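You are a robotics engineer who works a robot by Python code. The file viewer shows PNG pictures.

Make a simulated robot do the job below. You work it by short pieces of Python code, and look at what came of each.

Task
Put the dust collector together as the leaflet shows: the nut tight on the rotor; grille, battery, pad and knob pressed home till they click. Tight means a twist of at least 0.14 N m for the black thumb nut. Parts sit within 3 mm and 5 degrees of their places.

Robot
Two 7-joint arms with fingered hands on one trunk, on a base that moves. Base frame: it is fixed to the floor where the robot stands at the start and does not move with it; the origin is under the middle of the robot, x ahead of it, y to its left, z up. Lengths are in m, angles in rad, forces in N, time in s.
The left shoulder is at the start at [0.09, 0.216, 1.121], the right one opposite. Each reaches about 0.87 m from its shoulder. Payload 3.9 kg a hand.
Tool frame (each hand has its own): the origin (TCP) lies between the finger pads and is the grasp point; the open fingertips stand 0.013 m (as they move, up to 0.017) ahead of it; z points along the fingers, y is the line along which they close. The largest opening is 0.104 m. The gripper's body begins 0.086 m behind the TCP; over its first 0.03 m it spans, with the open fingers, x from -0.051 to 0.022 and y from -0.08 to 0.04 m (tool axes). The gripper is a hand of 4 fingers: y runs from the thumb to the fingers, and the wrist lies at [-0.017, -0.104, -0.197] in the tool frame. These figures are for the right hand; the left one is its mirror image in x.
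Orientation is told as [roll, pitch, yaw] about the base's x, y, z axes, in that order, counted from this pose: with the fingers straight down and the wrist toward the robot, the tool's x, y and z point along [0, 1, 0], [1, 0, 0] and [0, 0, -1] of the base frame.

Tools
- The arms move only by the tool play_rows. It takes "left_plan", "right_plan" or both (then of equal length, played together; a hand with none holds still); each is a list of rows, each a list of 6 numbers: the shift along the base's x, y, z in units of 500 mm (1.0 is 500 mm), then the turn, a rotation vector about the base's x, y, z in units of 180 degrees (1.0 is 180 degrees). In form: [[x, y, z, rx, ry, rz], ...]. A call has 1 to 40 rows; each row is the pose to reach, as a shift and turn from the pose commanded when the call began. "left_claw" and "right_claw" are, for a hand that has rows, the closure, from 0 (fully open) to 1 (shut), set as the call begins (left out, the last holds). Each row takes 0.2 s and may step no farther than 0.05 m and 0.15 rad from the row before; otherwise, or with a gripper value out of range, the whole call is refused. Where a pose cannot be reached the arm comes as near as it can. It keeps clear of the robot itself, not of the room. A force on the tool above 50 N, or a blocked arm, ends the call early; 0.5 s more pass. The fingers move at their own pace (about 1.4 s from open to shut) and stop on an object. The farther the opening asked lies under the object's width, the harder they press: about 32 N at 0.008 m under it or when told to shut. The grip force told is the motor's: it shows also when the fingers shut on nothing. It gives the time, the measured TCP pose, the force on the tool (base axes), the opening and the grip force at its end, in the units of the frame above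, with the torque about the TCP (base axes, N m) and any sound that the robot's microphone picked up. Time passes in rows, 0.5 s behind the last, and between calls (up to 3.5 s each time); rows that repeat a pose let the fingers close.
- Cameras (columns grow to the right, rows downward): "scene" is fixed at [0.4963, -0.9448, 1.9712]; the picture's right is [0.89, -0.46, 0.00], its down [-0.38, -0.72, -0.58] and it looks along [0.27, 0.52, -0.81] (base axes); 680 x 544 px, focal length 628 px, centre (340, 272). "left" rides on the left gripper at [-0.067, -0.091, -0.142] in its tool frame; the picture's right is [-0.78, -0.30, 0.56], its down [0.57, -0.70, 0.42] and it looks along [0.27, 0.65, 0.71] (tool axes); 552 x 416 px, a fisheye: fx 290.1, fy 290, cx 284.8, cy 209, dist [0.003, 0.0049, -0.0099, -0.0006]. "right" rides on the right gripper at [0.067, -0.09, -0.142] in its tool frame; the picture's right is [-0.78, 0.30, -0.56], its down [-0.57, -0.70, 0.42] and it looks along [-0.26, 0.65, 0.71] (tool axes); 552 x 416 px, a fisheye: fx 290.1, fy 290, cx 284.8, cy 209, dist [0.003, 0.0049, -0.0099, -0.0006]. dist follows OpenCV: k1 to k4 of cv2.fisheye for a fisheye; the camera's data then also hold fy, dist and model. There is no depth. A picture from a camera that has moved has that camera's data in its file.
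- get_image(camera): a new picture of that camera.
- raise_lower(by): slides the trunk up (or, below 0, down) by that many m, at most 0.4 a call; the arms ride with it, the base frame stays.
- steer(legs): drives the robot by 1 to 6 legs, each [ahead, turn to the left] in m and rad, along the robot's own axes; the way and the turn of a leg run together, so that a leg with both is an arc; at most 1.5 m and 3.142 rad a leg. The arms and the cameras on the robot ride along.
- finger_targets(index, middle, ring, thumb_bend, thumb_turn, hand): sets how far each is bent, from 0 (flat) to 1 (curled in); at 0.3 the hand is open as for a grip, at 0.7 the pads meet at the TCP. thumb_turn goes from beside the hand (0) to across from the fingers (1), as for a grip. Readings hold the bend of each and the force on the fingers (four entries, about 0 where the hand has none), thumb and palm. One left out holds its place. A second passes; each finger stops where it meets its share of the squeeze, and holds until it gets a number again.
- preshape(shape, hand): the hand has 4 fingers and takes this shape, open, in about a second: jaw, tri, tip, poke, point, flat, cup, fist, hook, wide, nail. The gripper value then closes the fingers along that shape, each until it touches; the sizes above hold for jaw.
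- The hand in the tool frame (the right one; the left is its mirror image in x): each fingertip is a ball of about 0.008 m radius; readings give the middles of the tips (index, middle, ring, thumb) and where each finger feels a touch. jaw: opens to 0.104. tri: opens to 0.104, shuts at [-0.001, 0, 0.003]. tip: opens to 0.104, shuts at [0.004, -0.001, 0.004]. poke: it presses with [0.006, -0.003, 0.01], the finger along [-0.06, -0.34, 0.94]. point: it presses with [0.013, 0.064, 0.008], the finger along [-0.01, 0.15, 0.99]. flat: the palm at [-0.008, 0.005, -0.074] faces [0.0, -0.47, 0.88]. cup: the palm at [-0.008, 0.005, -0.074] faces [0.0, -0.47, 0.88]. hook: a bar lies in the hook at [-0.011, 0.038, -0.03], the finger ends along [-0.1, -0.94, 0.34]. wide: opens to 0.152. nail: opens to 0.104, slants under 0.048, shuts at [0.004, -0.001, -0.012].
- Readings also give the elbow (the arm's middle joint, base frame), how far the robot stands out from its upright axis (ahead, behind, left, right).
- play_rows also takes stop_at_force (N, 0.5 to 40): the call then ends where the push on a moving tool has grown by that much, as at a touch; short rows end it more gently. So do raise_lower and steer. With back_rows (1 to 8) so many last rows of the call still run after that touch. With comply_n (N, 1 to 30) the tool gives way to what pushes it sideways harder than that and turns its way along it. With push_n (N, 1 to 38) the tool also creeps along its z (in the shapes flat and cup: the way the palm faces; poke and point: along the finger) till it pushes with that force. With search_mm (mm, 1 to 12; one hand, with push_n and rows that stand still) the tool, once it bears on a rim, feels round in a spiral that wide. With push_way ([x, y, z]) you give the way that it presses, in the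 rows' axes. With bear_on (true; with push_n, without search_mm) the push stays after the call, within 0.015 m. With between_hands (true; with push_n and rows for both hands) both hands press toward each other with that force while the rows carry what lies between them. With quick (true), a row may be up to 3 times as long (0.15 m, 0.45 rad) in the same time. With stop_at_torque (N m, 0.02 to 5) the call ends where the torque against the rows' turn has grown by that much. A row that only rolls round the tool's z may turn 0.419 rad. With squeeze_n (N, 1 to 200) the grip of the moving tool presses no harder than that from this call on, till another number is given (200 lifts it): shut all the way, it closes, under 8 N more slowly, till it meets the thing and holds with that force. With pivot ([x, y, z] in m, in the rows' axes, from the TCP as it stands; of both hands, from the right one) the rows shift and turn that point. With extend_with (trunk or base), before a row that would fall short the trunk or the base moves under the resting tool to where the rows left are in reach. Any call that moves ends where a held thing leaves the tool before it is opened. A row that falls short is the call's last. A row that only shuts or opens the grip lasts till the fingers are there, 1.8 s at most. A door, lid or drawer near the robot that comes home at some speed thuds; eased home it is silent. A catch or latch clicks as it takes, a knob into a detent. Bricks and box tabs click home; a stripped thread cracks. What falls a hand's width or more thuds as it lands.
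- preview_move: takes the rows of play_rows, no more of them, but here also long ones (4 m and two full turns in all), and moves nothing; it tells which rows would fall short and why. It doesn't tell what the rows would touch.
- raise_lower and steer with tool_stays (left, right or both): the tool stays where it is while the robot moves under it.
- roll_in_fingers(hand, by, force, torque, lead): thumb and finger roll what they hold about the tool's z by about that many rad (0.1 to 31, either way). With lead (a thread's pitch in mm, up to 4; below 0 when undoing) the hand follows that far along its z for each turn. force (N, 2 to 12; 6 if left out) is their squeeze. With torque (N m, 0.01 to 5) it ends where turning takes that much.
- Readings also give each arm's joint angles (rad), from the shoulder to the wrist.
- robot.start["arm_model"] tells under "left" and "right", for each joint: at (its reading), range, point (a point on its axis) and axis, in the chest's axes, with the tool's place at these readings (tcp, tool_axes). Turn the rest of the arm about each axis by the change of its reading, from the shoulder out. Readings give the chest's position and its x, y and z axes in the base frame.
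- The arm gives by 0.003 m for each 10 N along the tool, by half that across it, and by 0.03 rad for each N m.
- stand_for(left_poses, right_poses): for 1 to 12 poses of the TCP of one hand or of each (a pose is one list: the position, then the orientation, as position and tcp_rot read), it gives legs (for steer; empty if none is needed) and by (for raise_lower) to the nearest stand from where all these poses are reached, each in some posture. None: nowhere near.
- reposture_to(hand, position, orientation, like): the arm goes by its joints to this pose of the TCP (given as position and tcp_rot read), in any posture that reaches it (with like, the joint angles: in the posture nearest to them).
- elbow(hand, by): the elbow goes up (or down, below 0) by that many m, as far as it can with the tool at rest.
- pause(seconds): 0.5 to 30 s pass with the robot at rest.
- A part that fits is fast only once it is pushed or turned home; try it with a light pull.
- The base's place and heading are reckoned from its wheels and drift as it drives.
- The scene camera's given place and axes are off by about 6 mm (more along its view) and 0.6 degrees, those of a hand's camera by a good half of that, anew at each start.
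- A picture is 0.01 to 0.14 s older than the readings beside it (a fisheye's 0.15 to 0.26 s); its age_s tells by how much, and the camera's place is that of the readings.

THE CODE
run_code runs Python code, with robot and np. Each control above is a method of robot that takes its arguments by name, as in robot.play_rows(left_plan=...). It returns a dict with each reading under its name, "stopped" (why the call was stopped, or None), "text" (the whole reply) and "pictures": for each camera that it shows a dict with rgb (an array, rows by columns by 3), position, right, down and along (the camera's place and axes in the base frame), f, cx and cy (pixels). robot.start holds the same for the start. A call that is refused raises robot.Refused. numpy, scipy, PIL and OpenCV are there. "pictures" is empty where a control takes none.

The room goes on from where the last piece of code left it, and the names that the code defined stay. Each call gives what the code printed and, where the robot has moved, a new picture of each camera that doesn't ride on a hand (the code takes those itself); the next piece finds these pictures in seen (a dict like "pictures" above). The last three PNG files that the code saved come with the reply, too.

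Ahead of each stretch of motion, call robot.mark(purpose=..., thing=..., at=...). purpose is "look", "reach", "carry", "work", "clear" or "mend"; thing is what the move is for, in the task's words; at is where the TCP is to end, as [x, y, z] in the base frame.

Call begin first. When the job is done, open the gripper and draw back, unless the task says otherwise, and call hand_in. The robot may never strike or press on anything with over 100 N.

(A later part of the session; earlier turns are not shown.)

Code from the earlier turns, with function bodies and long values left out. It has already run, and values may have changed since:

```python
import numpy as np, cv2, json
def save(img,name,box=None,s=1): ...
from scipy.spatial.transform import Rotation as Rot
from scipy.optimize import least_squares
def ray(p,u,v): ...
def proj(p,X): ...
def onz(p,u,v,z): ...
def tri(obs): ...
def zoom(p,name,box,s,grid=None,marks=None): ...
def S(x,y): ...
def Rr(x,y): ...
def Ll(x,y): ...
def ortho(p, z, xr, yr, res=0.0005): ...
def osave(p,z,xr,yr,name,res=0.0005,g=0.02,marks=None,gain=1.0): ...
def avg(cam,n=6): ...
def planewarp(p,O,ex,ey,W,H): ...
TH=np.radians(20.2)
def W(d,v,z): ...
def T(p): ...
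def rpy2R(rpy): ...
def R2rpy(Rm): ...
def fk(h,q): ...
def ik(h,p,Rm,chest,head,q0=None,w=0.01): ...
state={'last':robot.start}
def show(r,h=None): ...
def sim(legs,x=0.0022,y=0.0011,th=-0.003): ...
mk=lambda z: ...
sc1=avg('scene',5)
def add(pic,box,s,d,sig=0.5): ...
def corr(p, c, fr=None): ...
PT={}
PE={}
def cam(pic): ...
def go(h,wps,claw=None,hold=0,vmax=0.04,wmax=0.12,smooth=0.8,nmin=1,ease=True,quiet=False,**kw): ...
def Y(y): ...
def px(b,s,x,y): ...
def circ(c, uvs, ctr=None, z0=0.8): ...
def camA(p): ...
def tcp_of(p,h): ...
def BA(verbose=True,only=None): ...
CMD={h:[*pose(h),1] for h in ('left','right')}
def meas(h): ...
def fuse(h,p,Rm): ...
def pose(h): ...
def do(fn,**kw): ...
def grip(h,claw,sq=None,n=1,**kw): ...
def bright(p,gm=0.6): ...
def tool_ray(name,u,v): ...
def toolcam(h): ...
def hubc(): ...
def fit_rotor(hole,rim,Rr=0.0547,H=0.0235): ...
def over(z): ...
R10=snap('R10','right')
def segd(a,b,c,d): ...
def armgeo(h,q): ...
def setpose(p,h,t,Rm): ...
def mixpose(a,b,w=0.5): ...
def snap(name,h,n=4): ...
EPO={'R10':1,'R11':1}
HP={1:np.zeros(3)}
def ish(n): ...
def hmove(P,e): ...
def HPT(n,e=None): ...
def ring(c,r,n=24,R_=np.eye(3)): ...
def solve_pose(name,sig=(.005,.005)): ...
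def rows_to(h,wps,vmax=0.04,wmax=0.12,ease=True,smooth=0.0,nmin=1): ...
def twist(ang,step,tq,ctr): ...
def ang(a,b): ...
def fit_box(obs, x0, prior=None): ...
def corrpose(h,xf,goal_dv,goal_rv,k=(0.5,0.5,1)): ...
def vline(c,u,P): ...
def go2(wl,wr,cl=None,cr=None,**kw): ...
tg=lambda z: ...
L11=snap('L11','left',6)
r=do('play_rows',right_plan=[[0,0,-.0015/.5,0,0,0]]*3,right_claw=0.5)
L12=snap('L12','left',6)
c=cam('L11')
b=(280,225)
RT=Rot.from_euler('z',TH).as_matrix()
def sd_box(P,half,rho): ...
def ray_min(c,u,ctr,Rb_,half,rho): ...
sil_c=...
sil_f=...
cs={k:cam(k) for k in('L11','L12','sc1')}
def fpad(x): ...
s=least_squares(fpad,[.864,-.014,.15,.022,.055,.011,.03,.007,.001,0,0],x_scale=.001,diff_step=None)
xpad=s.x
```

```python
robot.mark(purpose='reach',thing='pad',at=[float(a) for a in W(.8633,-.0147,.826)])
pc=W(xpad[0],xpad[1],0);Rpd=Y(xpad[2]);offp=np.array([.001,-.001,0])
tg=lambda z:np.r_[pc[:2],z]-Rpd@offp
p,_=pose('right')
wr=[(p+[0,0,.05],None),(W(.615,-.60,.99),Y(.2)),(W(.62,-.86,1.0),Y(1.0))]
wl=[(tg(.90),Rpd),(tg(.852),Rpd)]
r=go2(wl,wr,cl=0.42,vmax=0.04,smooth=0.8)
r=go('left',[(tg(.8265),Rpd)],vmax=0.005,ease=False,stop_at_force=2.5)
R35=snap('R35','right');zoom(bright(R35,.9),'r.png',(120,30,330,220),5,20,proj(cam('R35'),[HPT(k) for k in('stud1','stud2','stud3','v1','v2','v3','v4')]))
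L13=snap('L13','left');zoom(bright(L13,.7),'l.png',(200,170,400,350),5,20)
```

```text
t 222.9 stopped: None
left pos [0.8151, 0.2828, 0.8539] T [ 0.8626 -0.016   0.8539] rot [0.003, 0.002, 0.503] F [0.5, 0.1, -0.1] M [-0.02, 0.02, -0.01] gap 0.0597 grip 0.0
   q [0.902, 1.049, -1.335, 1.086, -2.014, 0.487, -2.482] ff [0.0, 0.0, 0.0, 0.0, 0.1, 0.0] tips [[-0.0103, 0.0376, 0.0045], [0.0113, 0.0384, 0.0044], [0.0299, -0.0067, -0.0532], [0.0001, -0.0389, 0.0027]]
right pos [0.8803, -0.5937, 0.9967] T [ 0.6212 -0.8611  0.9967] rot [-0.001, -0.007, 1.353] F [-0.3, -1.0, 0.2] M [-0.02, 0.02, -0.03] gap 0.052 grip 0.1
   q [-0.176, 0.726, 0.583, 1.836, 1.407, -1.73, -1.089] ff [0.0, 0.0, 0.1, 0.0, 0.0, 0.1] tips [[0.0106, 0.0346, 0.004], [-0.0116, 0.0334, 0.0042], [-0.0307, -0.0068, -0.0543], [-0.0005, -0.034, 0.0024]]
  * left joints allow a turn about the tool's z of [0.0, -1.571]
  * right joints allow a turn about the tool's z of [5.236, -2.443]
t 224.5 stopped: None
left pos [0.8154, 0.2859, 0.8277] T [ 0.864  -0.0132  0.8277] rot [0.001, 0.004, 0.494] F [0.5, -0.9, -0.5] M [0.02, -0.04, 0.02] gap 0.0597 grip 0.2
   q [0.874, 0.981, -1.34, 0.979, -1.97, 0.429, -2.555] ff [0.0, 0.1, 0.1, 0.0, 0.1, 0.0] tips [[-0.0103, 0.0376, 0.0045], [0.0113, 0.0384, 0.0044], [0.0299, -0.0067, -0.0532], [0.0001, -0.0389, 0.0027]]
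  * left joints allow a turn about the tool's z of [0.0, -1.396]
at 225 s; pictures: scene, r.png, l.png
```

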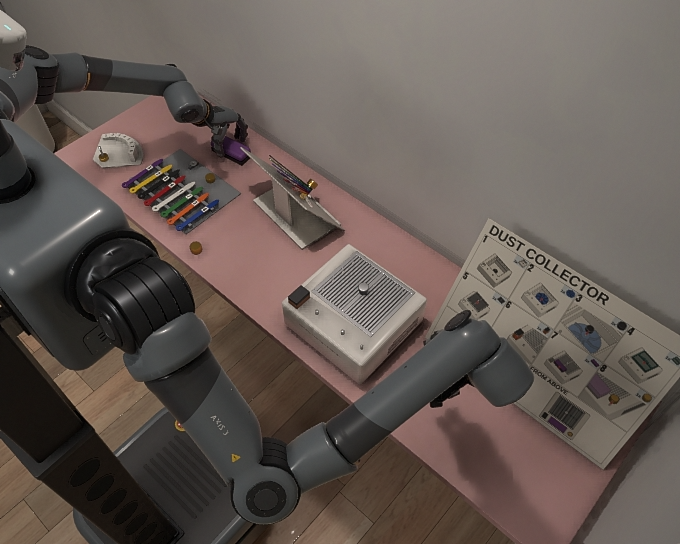

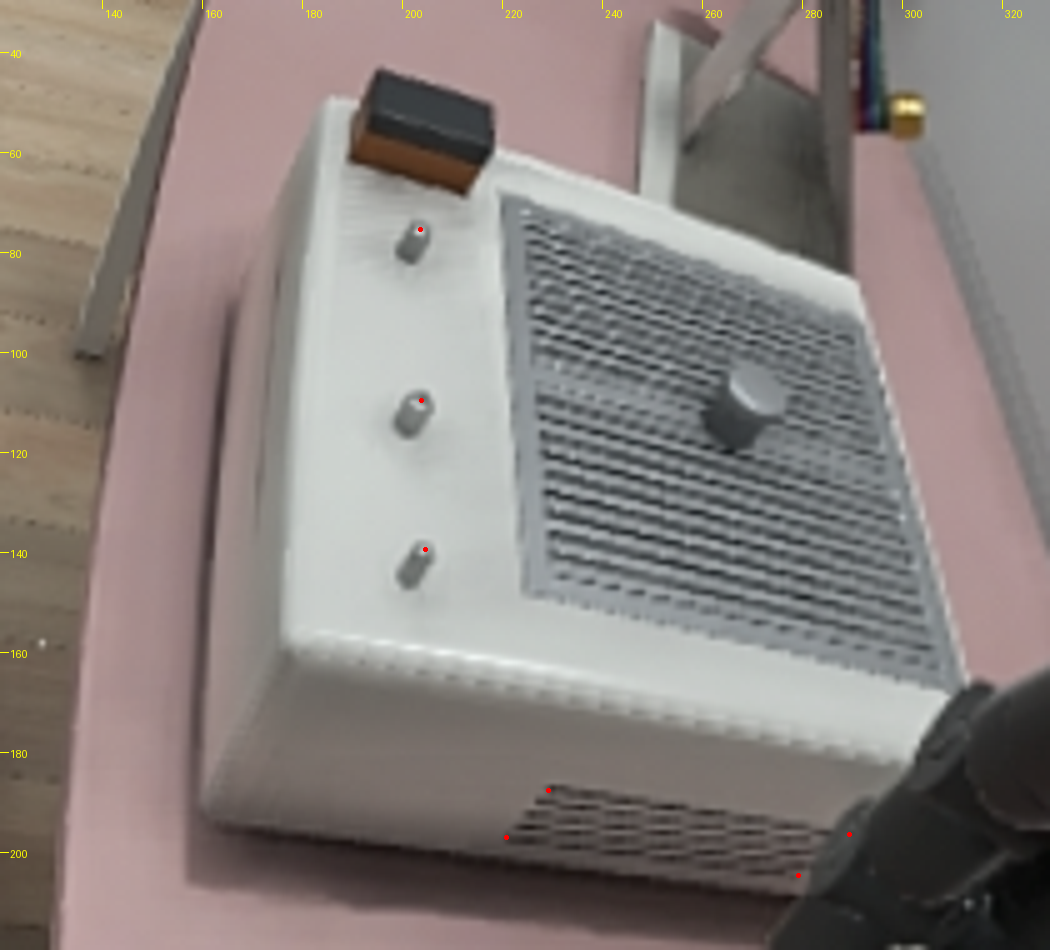

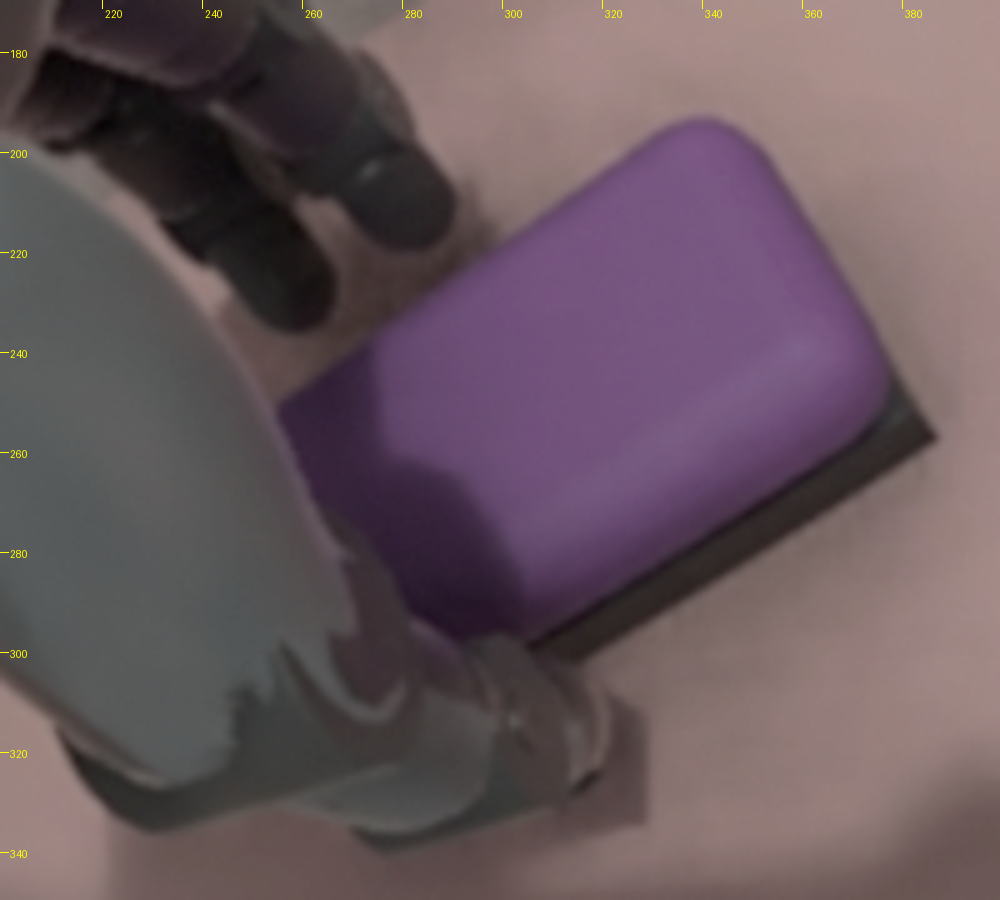

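```python
r=do('play_rows',left_plan=[[0,0,-.001/.5,0,0,0]]*7,left_claw=1.0,squeeze_n=20);show(r,'left')
assert r['left_gripper_force']>8 and 0.034<r['left_finger_gap']<0.05
L14=snap('L14','left')
robot.mark(purpose='carry',thing='pad',at=[float(a) for a in W(.613,-.6037,.917)])
p,Rm=pose('left');sm=(HPT('stud1')+HPT('stud2'))/2;hy=ang(HPT('stud1'),HPT('stud3'))-np.pi/2;print(T(sm),hy)
Rq=Y(R2rpy(Rm)[2]-TH-xpad[2]+hy);offp=Rm.T@(np.r_[pc[:2],p[2]]-p);print(offp);offp=np.array([offp[0],-.001,0])
tg=lambda z:np.r_[sm[:2],z]-Rq@offp
wps=[(p+[0,0,.06],None),(W(.76,-.03,.96),Y(.1)),(W(.65,-.17,.975),Y(.03)),(W(.62,-.45,.975),Rq),(tg(.972),Rq),(tg(.94),Rq)]
pv=robot.preview_move(left_plan=rows_to('left',wps,0.04,0.12,smooth=.8))['text'];print(pv)
if pv.startswith('every'):
    r=go('left',wps,vmax=0.04,smooth=.8)
    L15=snap('L15','left');save(bright(L15,.7)['rgb'],'l.png',None,2)
    R36=snap('R36','right');zoom(bright(R36,.7),'r.png',(160,30,290,170),7,20)
```

```text
t 226.4 stopped: None
left pos [0.8157, 0.2859, 0.8271] T [ 0.8642 -0.0133  0.8271] rot [-0.001, 0.004, 0.494] F [0.6, 0.2, -0.3] M [-0.01, -0.01, 0.02] gap 0.0388 grip 19.7
   q [0.874, 0.979, -1.34, 0.977, -1.97, 0.428, -2.555] ff [9.8, 9.3, 0.1, 0.0, 19.4, 0.0] tips [[-0.009, 0.0271, 0.004], [0.0104, 0.0273, 0.004], [0.0298, -0.0069, -0.0607], [-0.0007, -0.0298, 0.0024]]
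  * left_mean force [-0.04, -0.02, 0.07]
  * left_touch [[-0.009, 0.0217, 0.0039], [0.0104, 0.0226, 0.0042], None, [-0.0007, -0.024, 0.0035]]
  * right_mean force [-0.02, -0.38, 0.05]
  * left joints allow a turn about the tool's z of [0.0, -1.396]
[ 0.6129 -0.6032  0.8995] 0.005424887536579215
[-0.0001 -0.001   0.    ]
every row is in reach
left fingertips at the last pose, as now bent (base frame): [[0.813, -0.353, 0.937], [0.806, -0.334, 0.937], [0.767, -0.328, 1.002], [0.756, -0.364, 0.938]]
t 231.6 stopped: None
left pos [0.7852, -0.3541, 0.9404] T [ 0.6146 -0.6034  0.9404] rot [-0.002, -0.003, 0.358] F [-0.2, 0.1, -0.8] M [0.01, 0.02, 0.02] gap 0.0379 grip 19.8
   q [1.342, -0.082, -1.456, 1.33, -2.51, 1.501, -1.4] ff [10.1, 9.4, 0.0, 0.0, 19.3, 0.1] tips [[-0.009, 0.0271, 0.004], [0.0104, 0.0273, 0.004], [0.0304, -0.0038, -0.0639], [-0.0001, -0.0288, 0.0026]]
  * left_touch [[-0.0089, 0.022, 0.0041], [0.0108, 0.0221, 0.0036], None, [0.0003, -0.0238, 0.0034]]
  * left joints allow a turn about the tool's z of [1.222, -0.349]
at 232 s; pictures: scene, l.png, r.png
```

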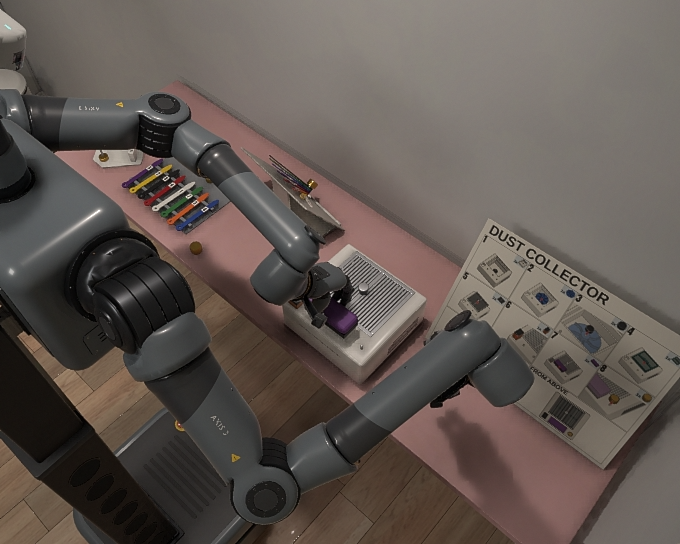

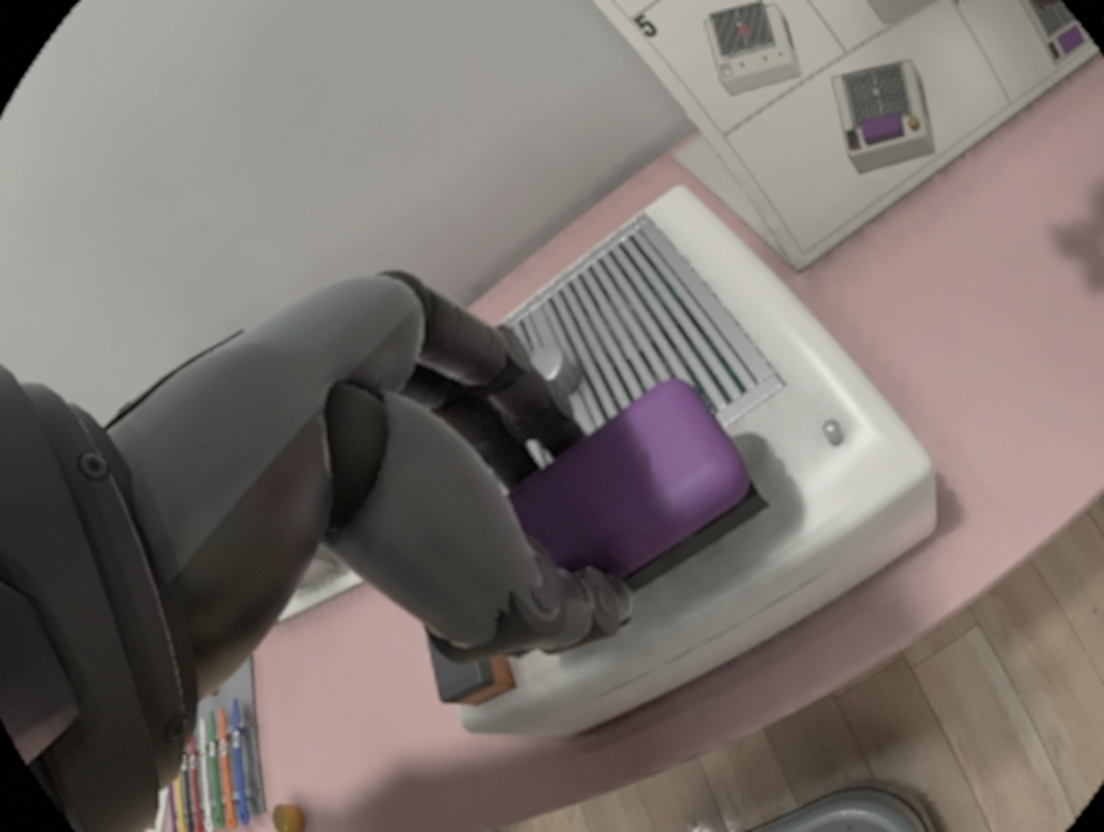

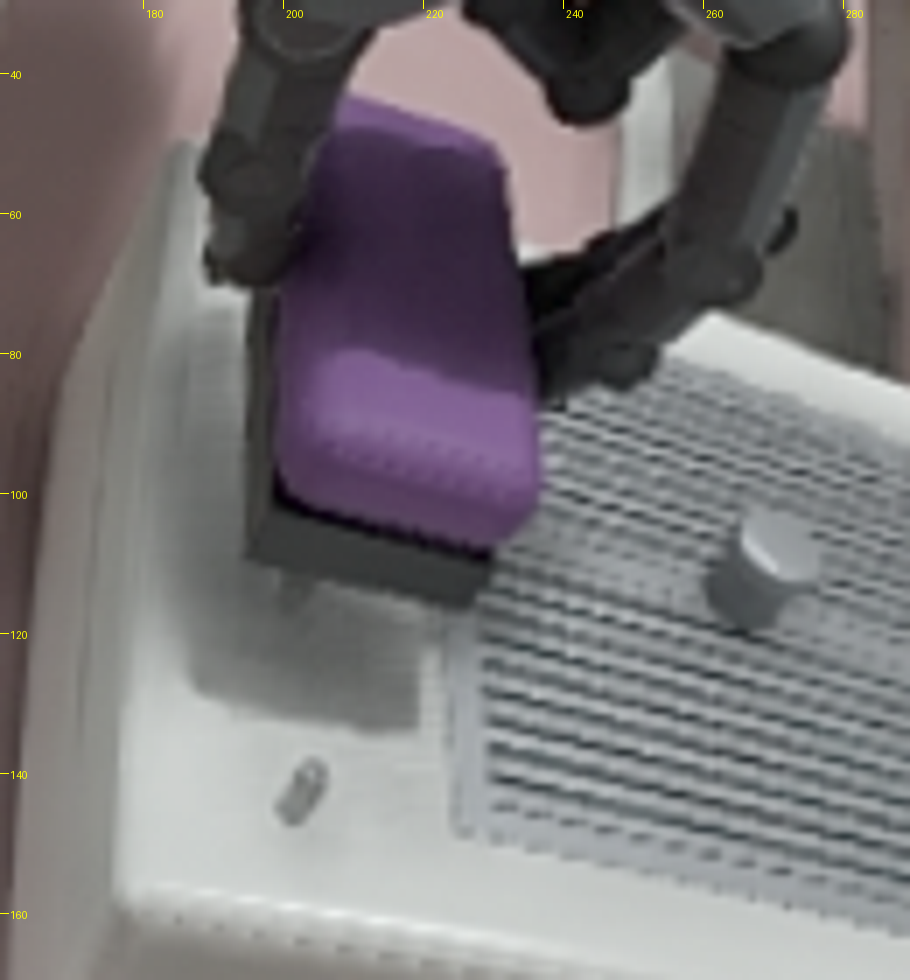

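```python
L15=snap('L15','left',6)
zoom(bright(L15,.6),'l.png',(245,85,475,310),5,20,proj(cam('L15'),[HPT(k) for k in('stud3','reb_fr','reb_nr')]+[PT['leafBL'],PT['frameBL']]))
zoom(bright(R35,.9),'r.png',(170,50,330,220),7,20,proj(cam('R35'),[HPT(k) for k in('stud1','stud2','stud3','v1','v3','v4','reb_nl','reb_fl')]))
```

```text
at 232 s; pictures: l.png, r.png
```

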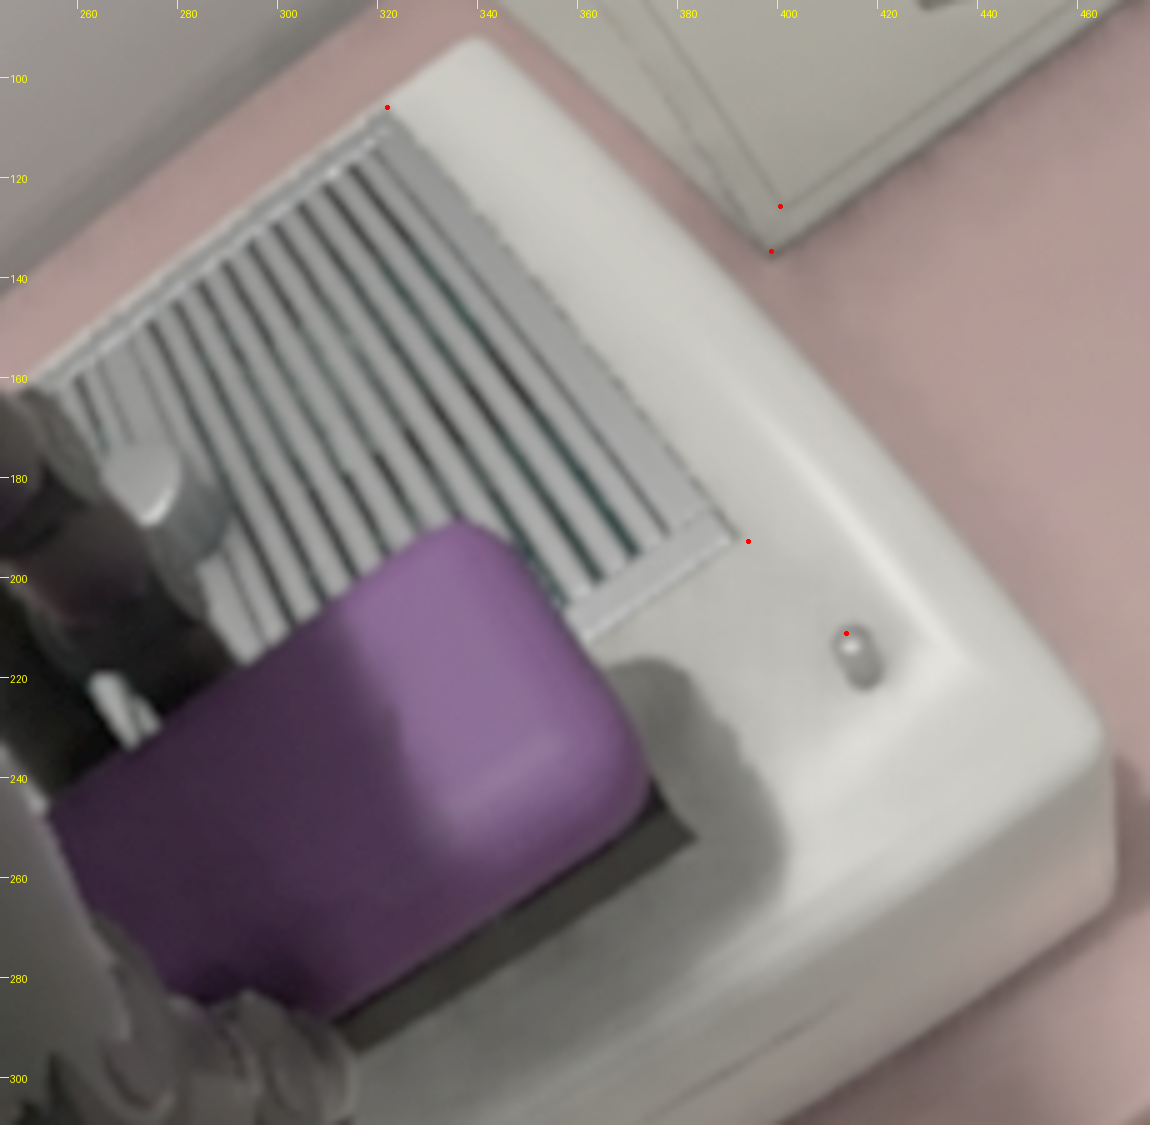

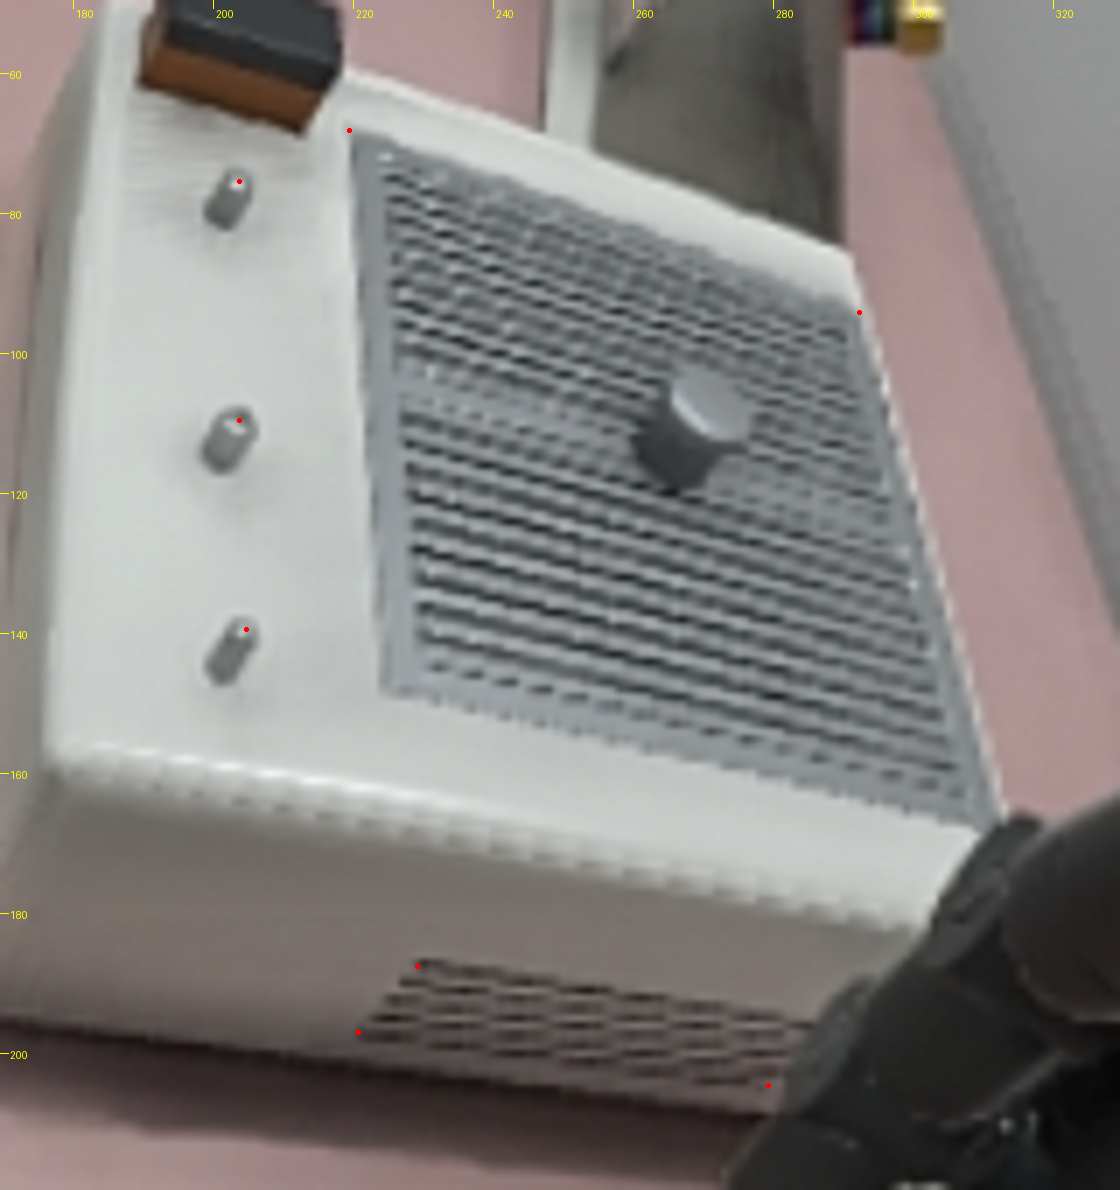

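```python
state['epoch']=4;HP[4]=HP[3].copy();EPO['R35']=EPO['R36']=EPO['L15']=4
add('R35',(170,50),7,dict(stud1=(238,181),stud2=(238,419),stud3=(245,629),reb_nl=(350,130),reb_fl=(861,311),reb_nr=(381,695),v1=(417,962),v3=(358,1033)),0.5)
add('L15',(245,85),5,dict(stud3=(851,640),reb_fr=(388,108),reb_nr=(741,541),frameBL=(783,210),leafBL=(773,255)),0.6)
add('R27',(40,20),3,dict(stud1=(664,134),stud2=(654,263),stud3=(648,393),reb_nl=(723,130),reb_nr=(727,449),b1=(684,757),b3=(548,832),b4=(609,708)),0.6)
BA(only=['stud1','stud2','stud3','reb_nr','reb_fr'])
print(PE['L15'],PE['R35'])
cs={'L15':cam('L15'),'R36':cam('R35')}
bl=(245,85);br=(160,30)
sil_c=[('L15',px(bl,5,*q)) for q in[(80,795),(200,700),(300,622),(400,548),(458,517),(535,565),(600,665),(645,745)]]+[('R36',px(br,7,*q)) for q in[(370,99),(450,126),(497,150),(515,220),(538,420),(541,490)]]
sil_f=[('L15',px(bl,5,*q)) for q in[(380,1040),(540,937),(685,846),(680,815)]]+[('R36',px(br,7,*q)) for q in[(247,330),(244,520),(270,566),(440,604),(483,585)]]
a_,b_,z0,z1,rho,ins=xpad[3:9]
def fpad2(x):
    Rb_=RT@Rot.from_rotvec(x[3:6]).as_matrix();o=RT@x[:3];r=[]
    for k,u in sil_c: r.append(ray_min(cs[k],u,o+Rb_@[0,0,(z0+z1)/2],Rb_,[a_,b_,(z1-z0)/2],rho))
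    for k,u in sil_f: r.append(ray_min(cs[k],u,o+Rb_@[0,0,z0/2],Rb_,[a_-ins,b_-ins,z0/2],.0005))
    return np.r_[np.array(r)/.0005,x[3]/.02,x[4]/.02]
s=least_squares(fpad2,[.613,-.603,.913,0,0,0],x_scale=.001);C=np.linalg.inv(s.jac.T@s.jac);print(s.x,np.sqrt(np.diag(C)),np.round(s.fun,1));xf=s.x
sm=(HPT('stud1')+HPT('stud2'))/2;print(T(sm),ang(HPT('stud1'),HPT('stud2'))-np.pi/2,ang(HPT('stud1'),HPT('stud3'))-np.pi/2)
```

```text
rms 0.552171000632763
 bad R7 cav_fl [ 0.3308 -1.1678]
 bad R21 cav_nl [-1.0002 -1.6395]
scene [ 0.0002 -0.0021  0.0018  0.0026  0.0021 -0.0003]
left [ 0.0017  0.0024 -0.0005 -0.0033 -0.0007 -0.0022]
right [ 0.0009 -0.0012 -0.0071 -0.004   0.002  -0.0043]
fr [-0.0022 -0.0029  0.0043]
HP {1: array([ 0.0009, -0.0002,  0.0033]), 2: array([-0.0002,  0.0005, -0.0002]), 3: array([-0.0001,  0.0006, -0.0005]), 4: array([-0.0006,  0.0003, -0.0013])}
reb_fr [ 0.9747 -0.3704  0.8899] T [ 0.7868 -0.6842  0.8899] sd [3.3 1.3 3.3]
reb_nr [ 0.8415 -0.4206  0.8883] T [ 0.6445 -0.6853  0.8883] sd [0.7 0.7 1.1]
stud1 [ 0.7712 -0.3221  0.8994] T [ 0.6126 -0.5686  0.8994] sd [0.6 0.6 1.1]
stud2 [ 0.7958 -0.3877  0.8997] T [ 0.6129 -0.6386  0.8997] sd [0.6 0.6 1. ]
stud3 [ 0.8132 -0.4343  0.9005] T [ 0.6132 -0.6884  0.9005] sd [0.7 0.6 1. ]
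[-0.0001 -0.0002  0.      0.0008 -0.0005 -0.0005] [-0.     -0.     -0.     -0.0001 -0.0007  0.    ]
[ 0.6148 -0.6049  0.9136 -0.0007 -0.0047  0.0189] [0.0003 0.0003 0.0003 0.0061 0.013  0.0071] [-2.8 -1.   0.   0.1  1.   0.9  0.7 -0.1  0.2 -0.1 -0.2  1.5  0.7  0.
 -0.4 -0.9 -0.1 -1.7  0.1  0.4  0.2 -0.6 -0.7 -0.  -0.2]
[ 0.6123 -0.603   0.8995] 0.0037707381457918743 0.004134211757046424
at 232 s; pictures: none, as the robot has not moved
```

```python
p2,R2_=corrpose('left',xf,T(sm),[0,0,.004],k=(0,0,.7));print(p2-pose('left')[0])
r=go('left',[(np.r_[p2[:2],.933],R2_),(np.r_[p2[:2],.912],R2_)],vmax=0.003,ease=False,smooth=0,stop_at_force=3)
R37=snap('R37','right');zoom(bright(R37,.7),'r.png',(160,30,290,170),7,20)
```

```text
[-0.003   0.0008  0.    ]
t 233.6 stopped: stopped in row 7 (left hand): the force on the tool changed by as much as was asked; the commanded pose now lies on the row's line, as far along as the tool got
left pos [0.782, -0.3534, 0.9256] T [ 0.6119 -0.6017  0.9256] rot [-0.002, -0.005, 0.35] F [0.5, -0.3, -0.4] M [0.0, -0.01, -0.04] gap 0.0379 grip 20.0
   q [1.325, -0.087, -1.487, 1.319, -2.524, 1.475, -1.388] ff [10.3, 10.0, 0.0, 0.1, 19.3, 0.1] tips [[-0.009, 0.0271, 0.004], [0.0104, 0.0273, 0.004], [0.0304, -0.0038, -0.0639], [-0.0001, -0.0288, 0.0026]]
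  * left_touch [[-0.0083, 0.0221, 0.0045], [0.011, 0.0227, 0.0039], None, [-0.0006, -0.0238, 0.0023]]
  * left joints allow a turn about the tool's z of [1.222, -0.349]
  * stopped in row 7 (left hand) the force on the tool changed by as much as was asked; the commanded pose now lies on the row's line, as far along as the tool got
at 234 s; pictures: scene, r.png
```

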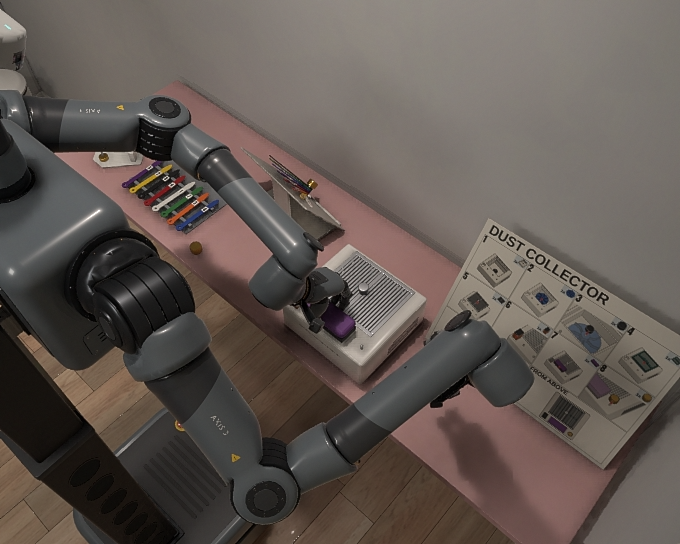

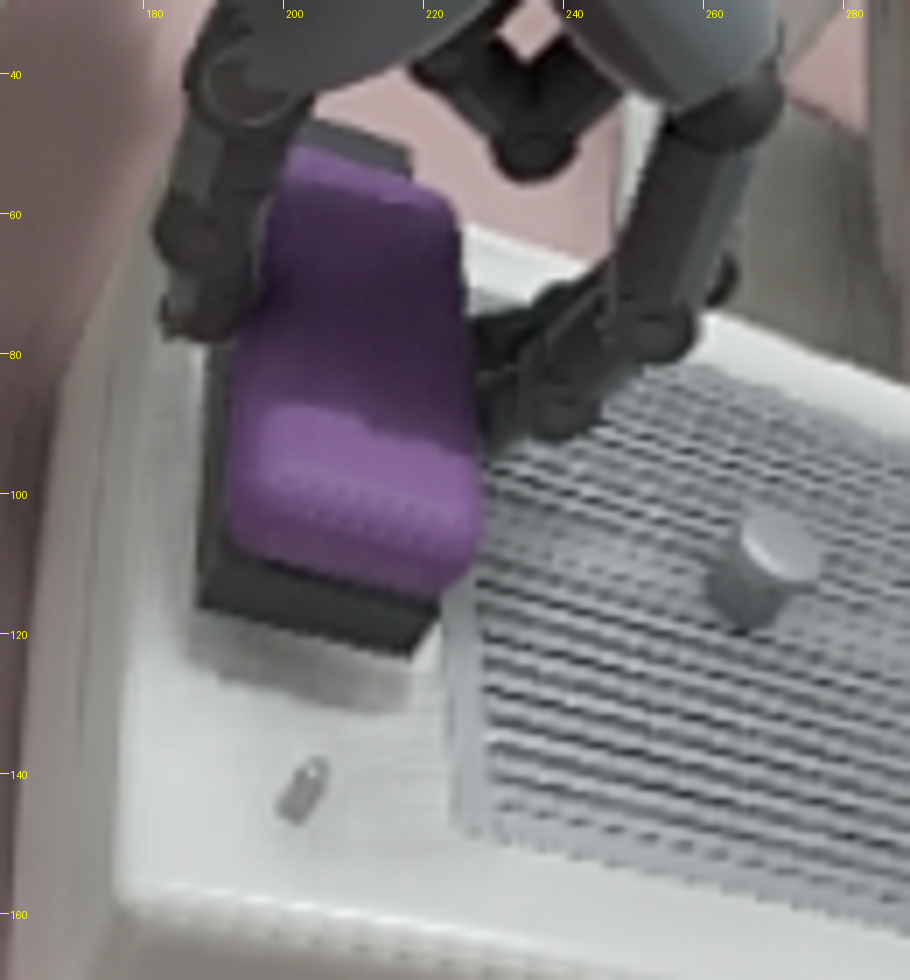

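```python
robot.mark(purpose='work',thing='pad',at=[0.782,-0.353,0.916])
r=do('play_rows',left_plan=[[0.]*6]*6,push_n=7,push_way=[0,0,-1],comply_n=1.5);show(r,'left')
R38=snap('R38','right');zoom(bright(R38,.7),'r.png',(160,30,290,170),7,20)
L16=snap('L16','left');zoom(bright(L16,.6),'l.png',(245,85,475,310),5,20,proj(cam('L16'),[HPT(k) for k in('stud3','reb_fr','reb_nr')]+[PT['leafBL'],PT['frameBL']]))
```

```text
t 235.0 stopped: None
left pos [0.7827, -0.3524, 0.9164] T [ 0.6129 -0.601   0.9164] rot [-0.003, -0.009, 0.351] F [3.0, -0.5, 6.2] M [0.01, -0.04, 0.01] gap 0.0379 grip 20.6
   q [1.314, -0.098, -1.501, 1.299, -2.532, 1.457, -1.381] ff [10.9, 10.6, 0.0, 0.1, 19.7, 0.0] tips [[-0.009, 0.0271, 0.004], [0.0104, 0.0273, 0.004], [0.0304, -0.0038, -0.0639], [0.0004, -0.0289, 0.0024]]
  * left_mean force [1.5, -0.22, 1.69]
  * left_touch [[-0.0092, 0.0227, 0.0031], [0.0103, 0.0222, 0.0033], None, [-0.0004, -0.024, 0.0031]]
  * right_mean force [0.12, -0.35, -0.06]
  * left joints allow a turn about the tool's z of [1.222, -0.349]
  * heard snap
at 235 s; pictures: scene, r.png, l.png
```

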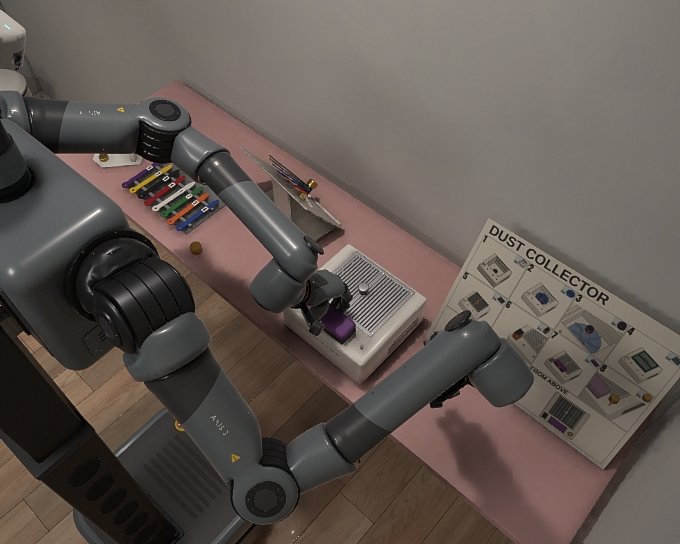

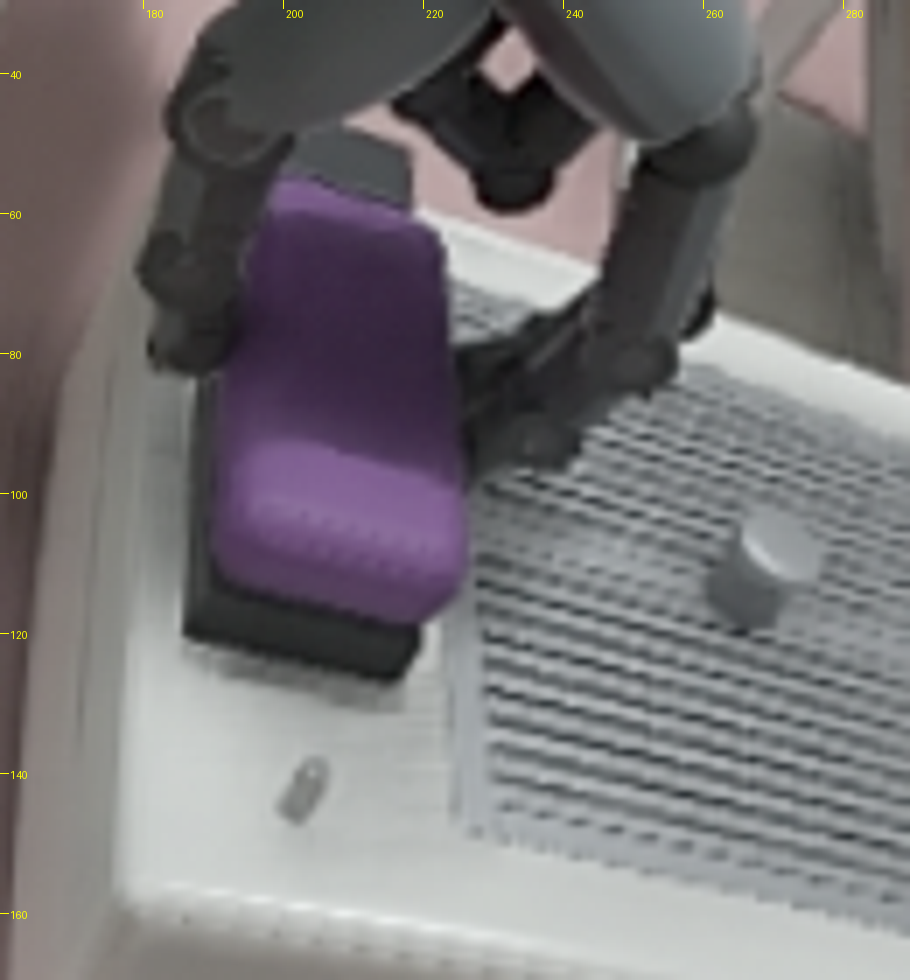

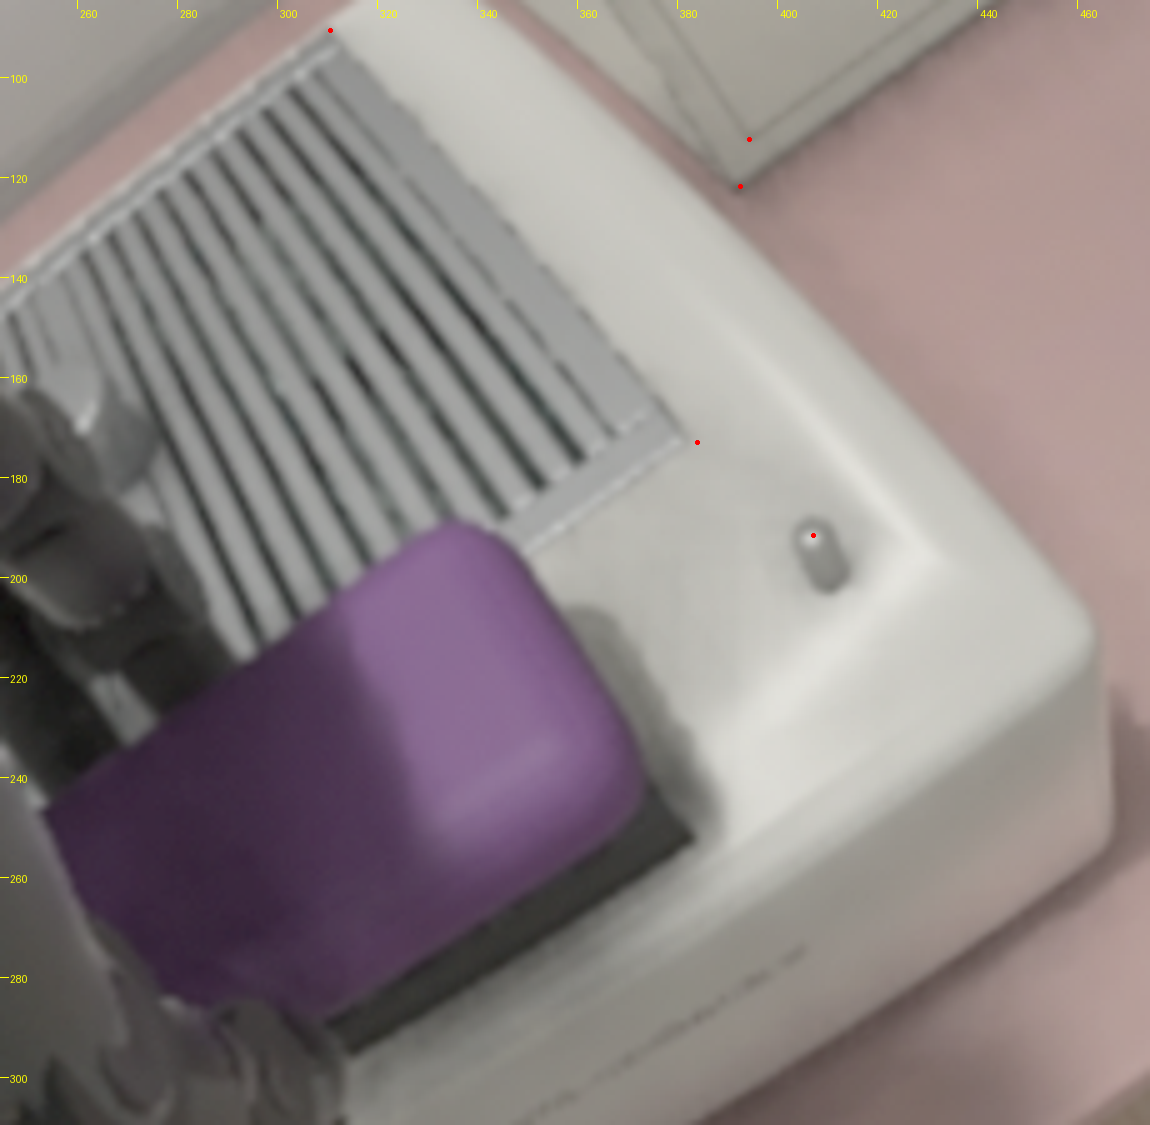

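```python
r=do('play_rows',left_plan=[[.0005/.5,0,0,0,0,0]]*4,push_n=15,push_way=[0,0,-1]);show(r,'left')
F0=r['left_ft_force'][2];dz=(F0+3.2)*0.00052
r=do('play_rows',left_plan=[[0,0,dz*.6/.5,0,0,0],[0,0,dz/.5,0,0,0],[0,0,dz/.5,0,0,0],[0,0,dz/.5,0,0,0]]);show(r,'left')
```

```text
t 236.0 stopped: None
left pos [0.7833, -0.3537, 0.9159] T [ 0.613  -0.6024  0.9159] rot [-0.004, -0.01, 0.351] F [1.1, 1.8, 13.7] M [0.0, 0.02, 0.0] gap 0.0382 grip 19.7
   q [1.312, -0.103, -1.503, 1.29, -2.534, 1.452, -1.382] ff [10.8, 11.0, 0.0, 0.0, 20.5, 0.0] tips [[-0.009, 0.0271, 0.004], [0.0107, 0.0268, 0.0027], [0.0304, -0.0038, -0.0639], [0.0004, -0.0289, 0.0024]]
  * left_mean force [0.46, 1.57, 12.87]
  * left_touch [[-0.0092, 0.0219, 0.0044], [0.0115, 0.0218, 0.0031], None, [0.0, -0.0236, 0.0027]]
  * right_mean force [0.07, -0.13, 0.06]
  * left joints allow a turn about the tool's z of [1.222, -0.349]
t 236.9 stopped: None
left pos [0.7825, -0.3521, 0.9172] T [ 0.6128 -0.6006  0.9172] rot [-0.003, -0.004, 0.349] F [1.3, 0.0, -3.8] M [0.0, -0.07, 0.01] gap 0.038 grip 19.8
   q [1.319, -0.096, -1.501, 1.302, -2.525, 1.459, -1.381] ff [10.3, 9.6, 0.1, 0.0, 18.7, 0.0] tips [[-0.009, 0.0271, 0.004], [0.0115, 0.0273, 0.0037], [0.0304, -0.0038, -0.0639], [0.0004, -0.0289, 0.0024]]
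  * left_mean force [1.54, -0.67, -3.49]
  * left_touch [[-0.0091, 0.0223, 0.0042], [0.0108, 0.0212, 0.004], None, [0.0006, -0.0245, 0.0017]]
  * right_mean force [0.2, 0.26, -0.16]
  * left joints allow a turn about the tool's z of [1.222, -0.349]
at 237 s; pictures: scene
```

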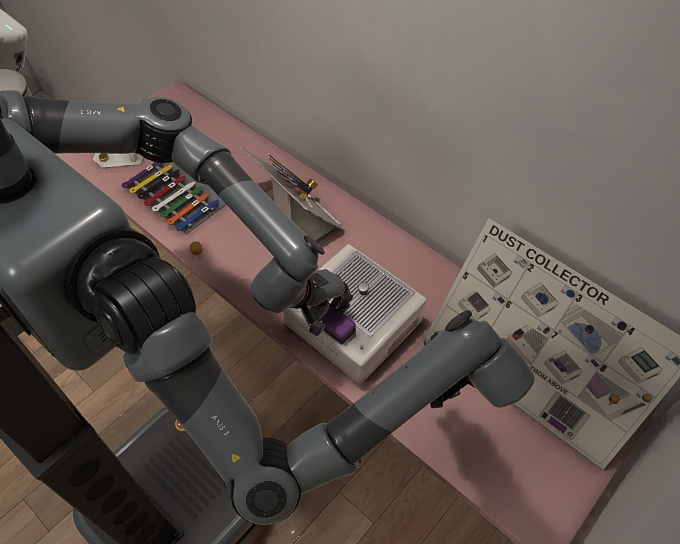

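```python
robot.mark(purpose='clear',thing='pad',at=[float(a) for a in W(.613,-.60,.97)])
r=do('play_rows',left_plan=[[0,0,-.001/.5,0,0,0]]*3,left_claw=0.45);show(r,'left')
CMD['left']=[*meas('left'),1]
c=cam('R35');t,Rm=L15['tcp']
for q in [(585,124),(550,110),(625,100),(470,15)]:
    o,d=ray(c,*px((160,30),7,*q));o=Rm.T@(o-t);d=Rm.T@d;print('ring',np.round(o+d*(.03-o[0])/d[0],4))
kc=PT['knob'];print(T(kc))
for yk,ys in((0,0),(0,-.15),(-.3,-.3),(0.2,-.15)):
    wl=[(W(.613,-.602,.975),Y(0)),(W(.60,-.3,.96),Y(yk)),(W(.589,-.199,.90),Y(yk)),(W(.589,-.199,.815),Y(yk)),(W(.592,-.22,.90),Y(yk)),(W(.60,-.42,.965),Y((yk+ys)/2)),(W(.613,-.688,.965),Y(ys)),(W(.613,-.688,.90),Y(ys))]
    print(yk,ys,robot.preview_move(left_plan=rows_to('left',wl,vmax=0.3,wmax=1,ease=False,nmin=38))['text'].split('\n')[0])
```

```text
t 238.0 stopped: None
left pos [0.7816, -0.3526, 0.9184] T [ 0.6118 -0.6008  0.9184] rot [-0.002, -0.003, 0.352] F [0.3, 0.3, 0.2] M [-0.02, 0.01, 0.02] gap 0.0553 grip 0.1
   q [1.319, -0.094, -1.501, 1.304, -2.524, 1.459, -1.381] ff [0.0, 0.1, 0.0, 0.1, 0.0, 0.1] tips [[-0.0095, 0.0358, 0.0037], [0.011, 0.0355, 0.0041], [0.0303, -0.005, -0.0598], [-0.0008, -0.037, 0.0034]]
  * left_mean force [0.65, 0.11, -0.5]
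  * right_mean force [0.24, 0.18, -0.02]
  * left joints allow a turn about the tool's z of [1.222, -0.349]
ring [ 0.03    0.0254 -0.0258]
ring [ 0.03    0.0179 -0.026 ]
ring [ 0.03    0.0294 -0.0337]
ring [ 0.03   -0.0051 -0.0389]
[ 0.5882 -0.1973  0.8163]
0 0 left hand would fall short: row 18, 34, 35, 36, 37, 38 (row 18: joint 3, 5 at its end (1 is at the shoulder); short by 0.009 m and 0.017 rad; no clear posture reaches the last pose from here; it does with the tool turned by [-0.244, -0.087, 0.0] rad about the base axes; with extend_with the robot looks for a place from which the rows are in reach)
0 -0.15 left hand would fall short: row 18, 35, 36, 37, 38 (row 18: joint 3, 5 at its end (1 is at the shoulder); short by 0.009 m and 0.017 rad; the last pose is in reach with the trunk moved by -0.15 m; with extend_with the robot looks for a place from which the rows are in reach)
-0.3 -0.3 left hand would fall short: row 36, 37, 38 (row 36: the arm would meet the robot's body; short by 0.005 m and 0.0 rad; the last pose is in reach with the trunk moved by -0.05 m; with extend_with the robot looks for a place from which the rows are in reach)
0.2 -0.15 left hand would fall short: row 36, 37, 38 (row 36: the arm would meet the robot's body; short by 0.025 m and 0.017 rad; the last pose is in reach with the trunk moved by -0.15 m; with extend_with the robot looks for a place from which the rows are in reach)
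at 238 s; pictures: scene
```

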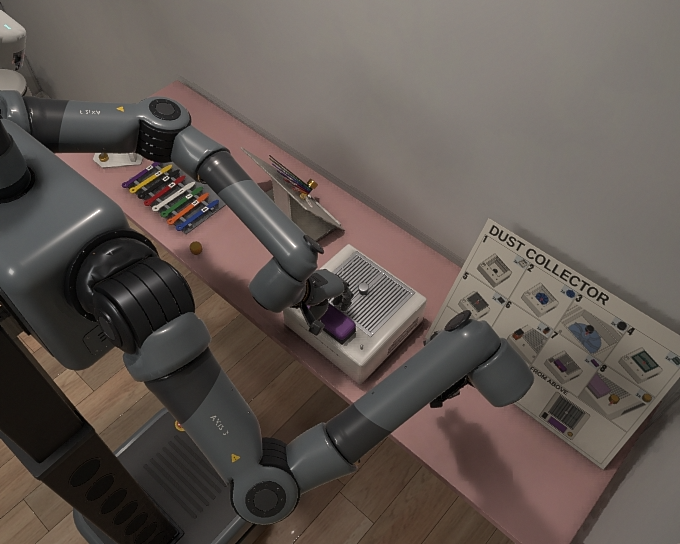

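```python
ok=None
for yk,ys in((-.4,-.4),(-.45,-.45),(-.3,-.45),(-.5,-.5)):
    wl=[(W(.613,-.602,.975),Y(0)),(W(.60,-.3,.96),Y(yk)),(W(.589,-.199,.90),Y(yk)),(W(.589,-.199,.812),Y(yk)),(W(.592,-.22,.90),Y(yk)),(W(.60,-.42,.965),Y((yk+ys)/2)),(W(.613,-.692,.965),Y(ys)),(W(.613,-.692,.893),Y(ys))]
    tx=robot.preview_move(left_plan=rows_to('left',wl,vmax=0.3,wmax=1,ease=False,nmin=38))['text'].split('\n')[0];print(yk,ys,tx)
    if tx.startswith('every') and ok is None: ok=(yk,ys)
if ok:
    yk,ys=ok
    robot.mark(purpose='reach',thing='knob',at=[float(kc[0]),float(kc[1]),0.816])
    p,_=pose('left');offk=np.array([.001,-.001,0]);Rk=Y(yk)
    r=go('left',[(p+[0,0,.05],None),(W(.608,-.52,.975),Y(yk*.3)),(W(.595,-.26,.945),Rk),(np.r_[kc[:2],.885]-Rk@offk,Rk)],vmax=0.04,smooth=.8,claw=0.5)
    L17=snap('L17','left');save(bright(L17,.7)['rgb'],'l.png',None,2)
    R39=snap('R39','right');zoom(bright(R39,.8),'r.png',(160,30,320,200),6,20)
```

```text
-0.4 -0.4 left hand would fall short: row 37, 38 (row 37: the arm would meet the robot's body; short by 0.028 m and 0.0 rad; the last pose is in reach with the trunk moved by -0.05 m; with extend_with the robot looks for a place from which the rows are in reach)
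-0.45 -0.45 left hand would fall short: row 37, 38 (row 37: the arm would meet the robot's body; short by 0.011 m and 0.0 rad; the last pose is in reach with the trunk moved by -0.05 m; with extend_with the robot looks for a place from which the rows are in reach)
-0.3 -0.45 left hand would fall short: row 37, 38 (row 37: the arm would meet the robot's body; short by 0.011 m and 0.0 rad; the last pose is in reach with the trunk moved by -0.05 m; with extend_with the robot looks for a place from which the rows are in reach)
-0.5 -0.5 left hand would fall short: row 38 (row 38: the arm would meet the robot's body; short by 0.021 m and 0.0 rad; the last pose is in reach with the trunk moved by -0.05 m; with extend_with the robot looks for a place from which the rows are in reach)
at 238 s; pictures: scene
```

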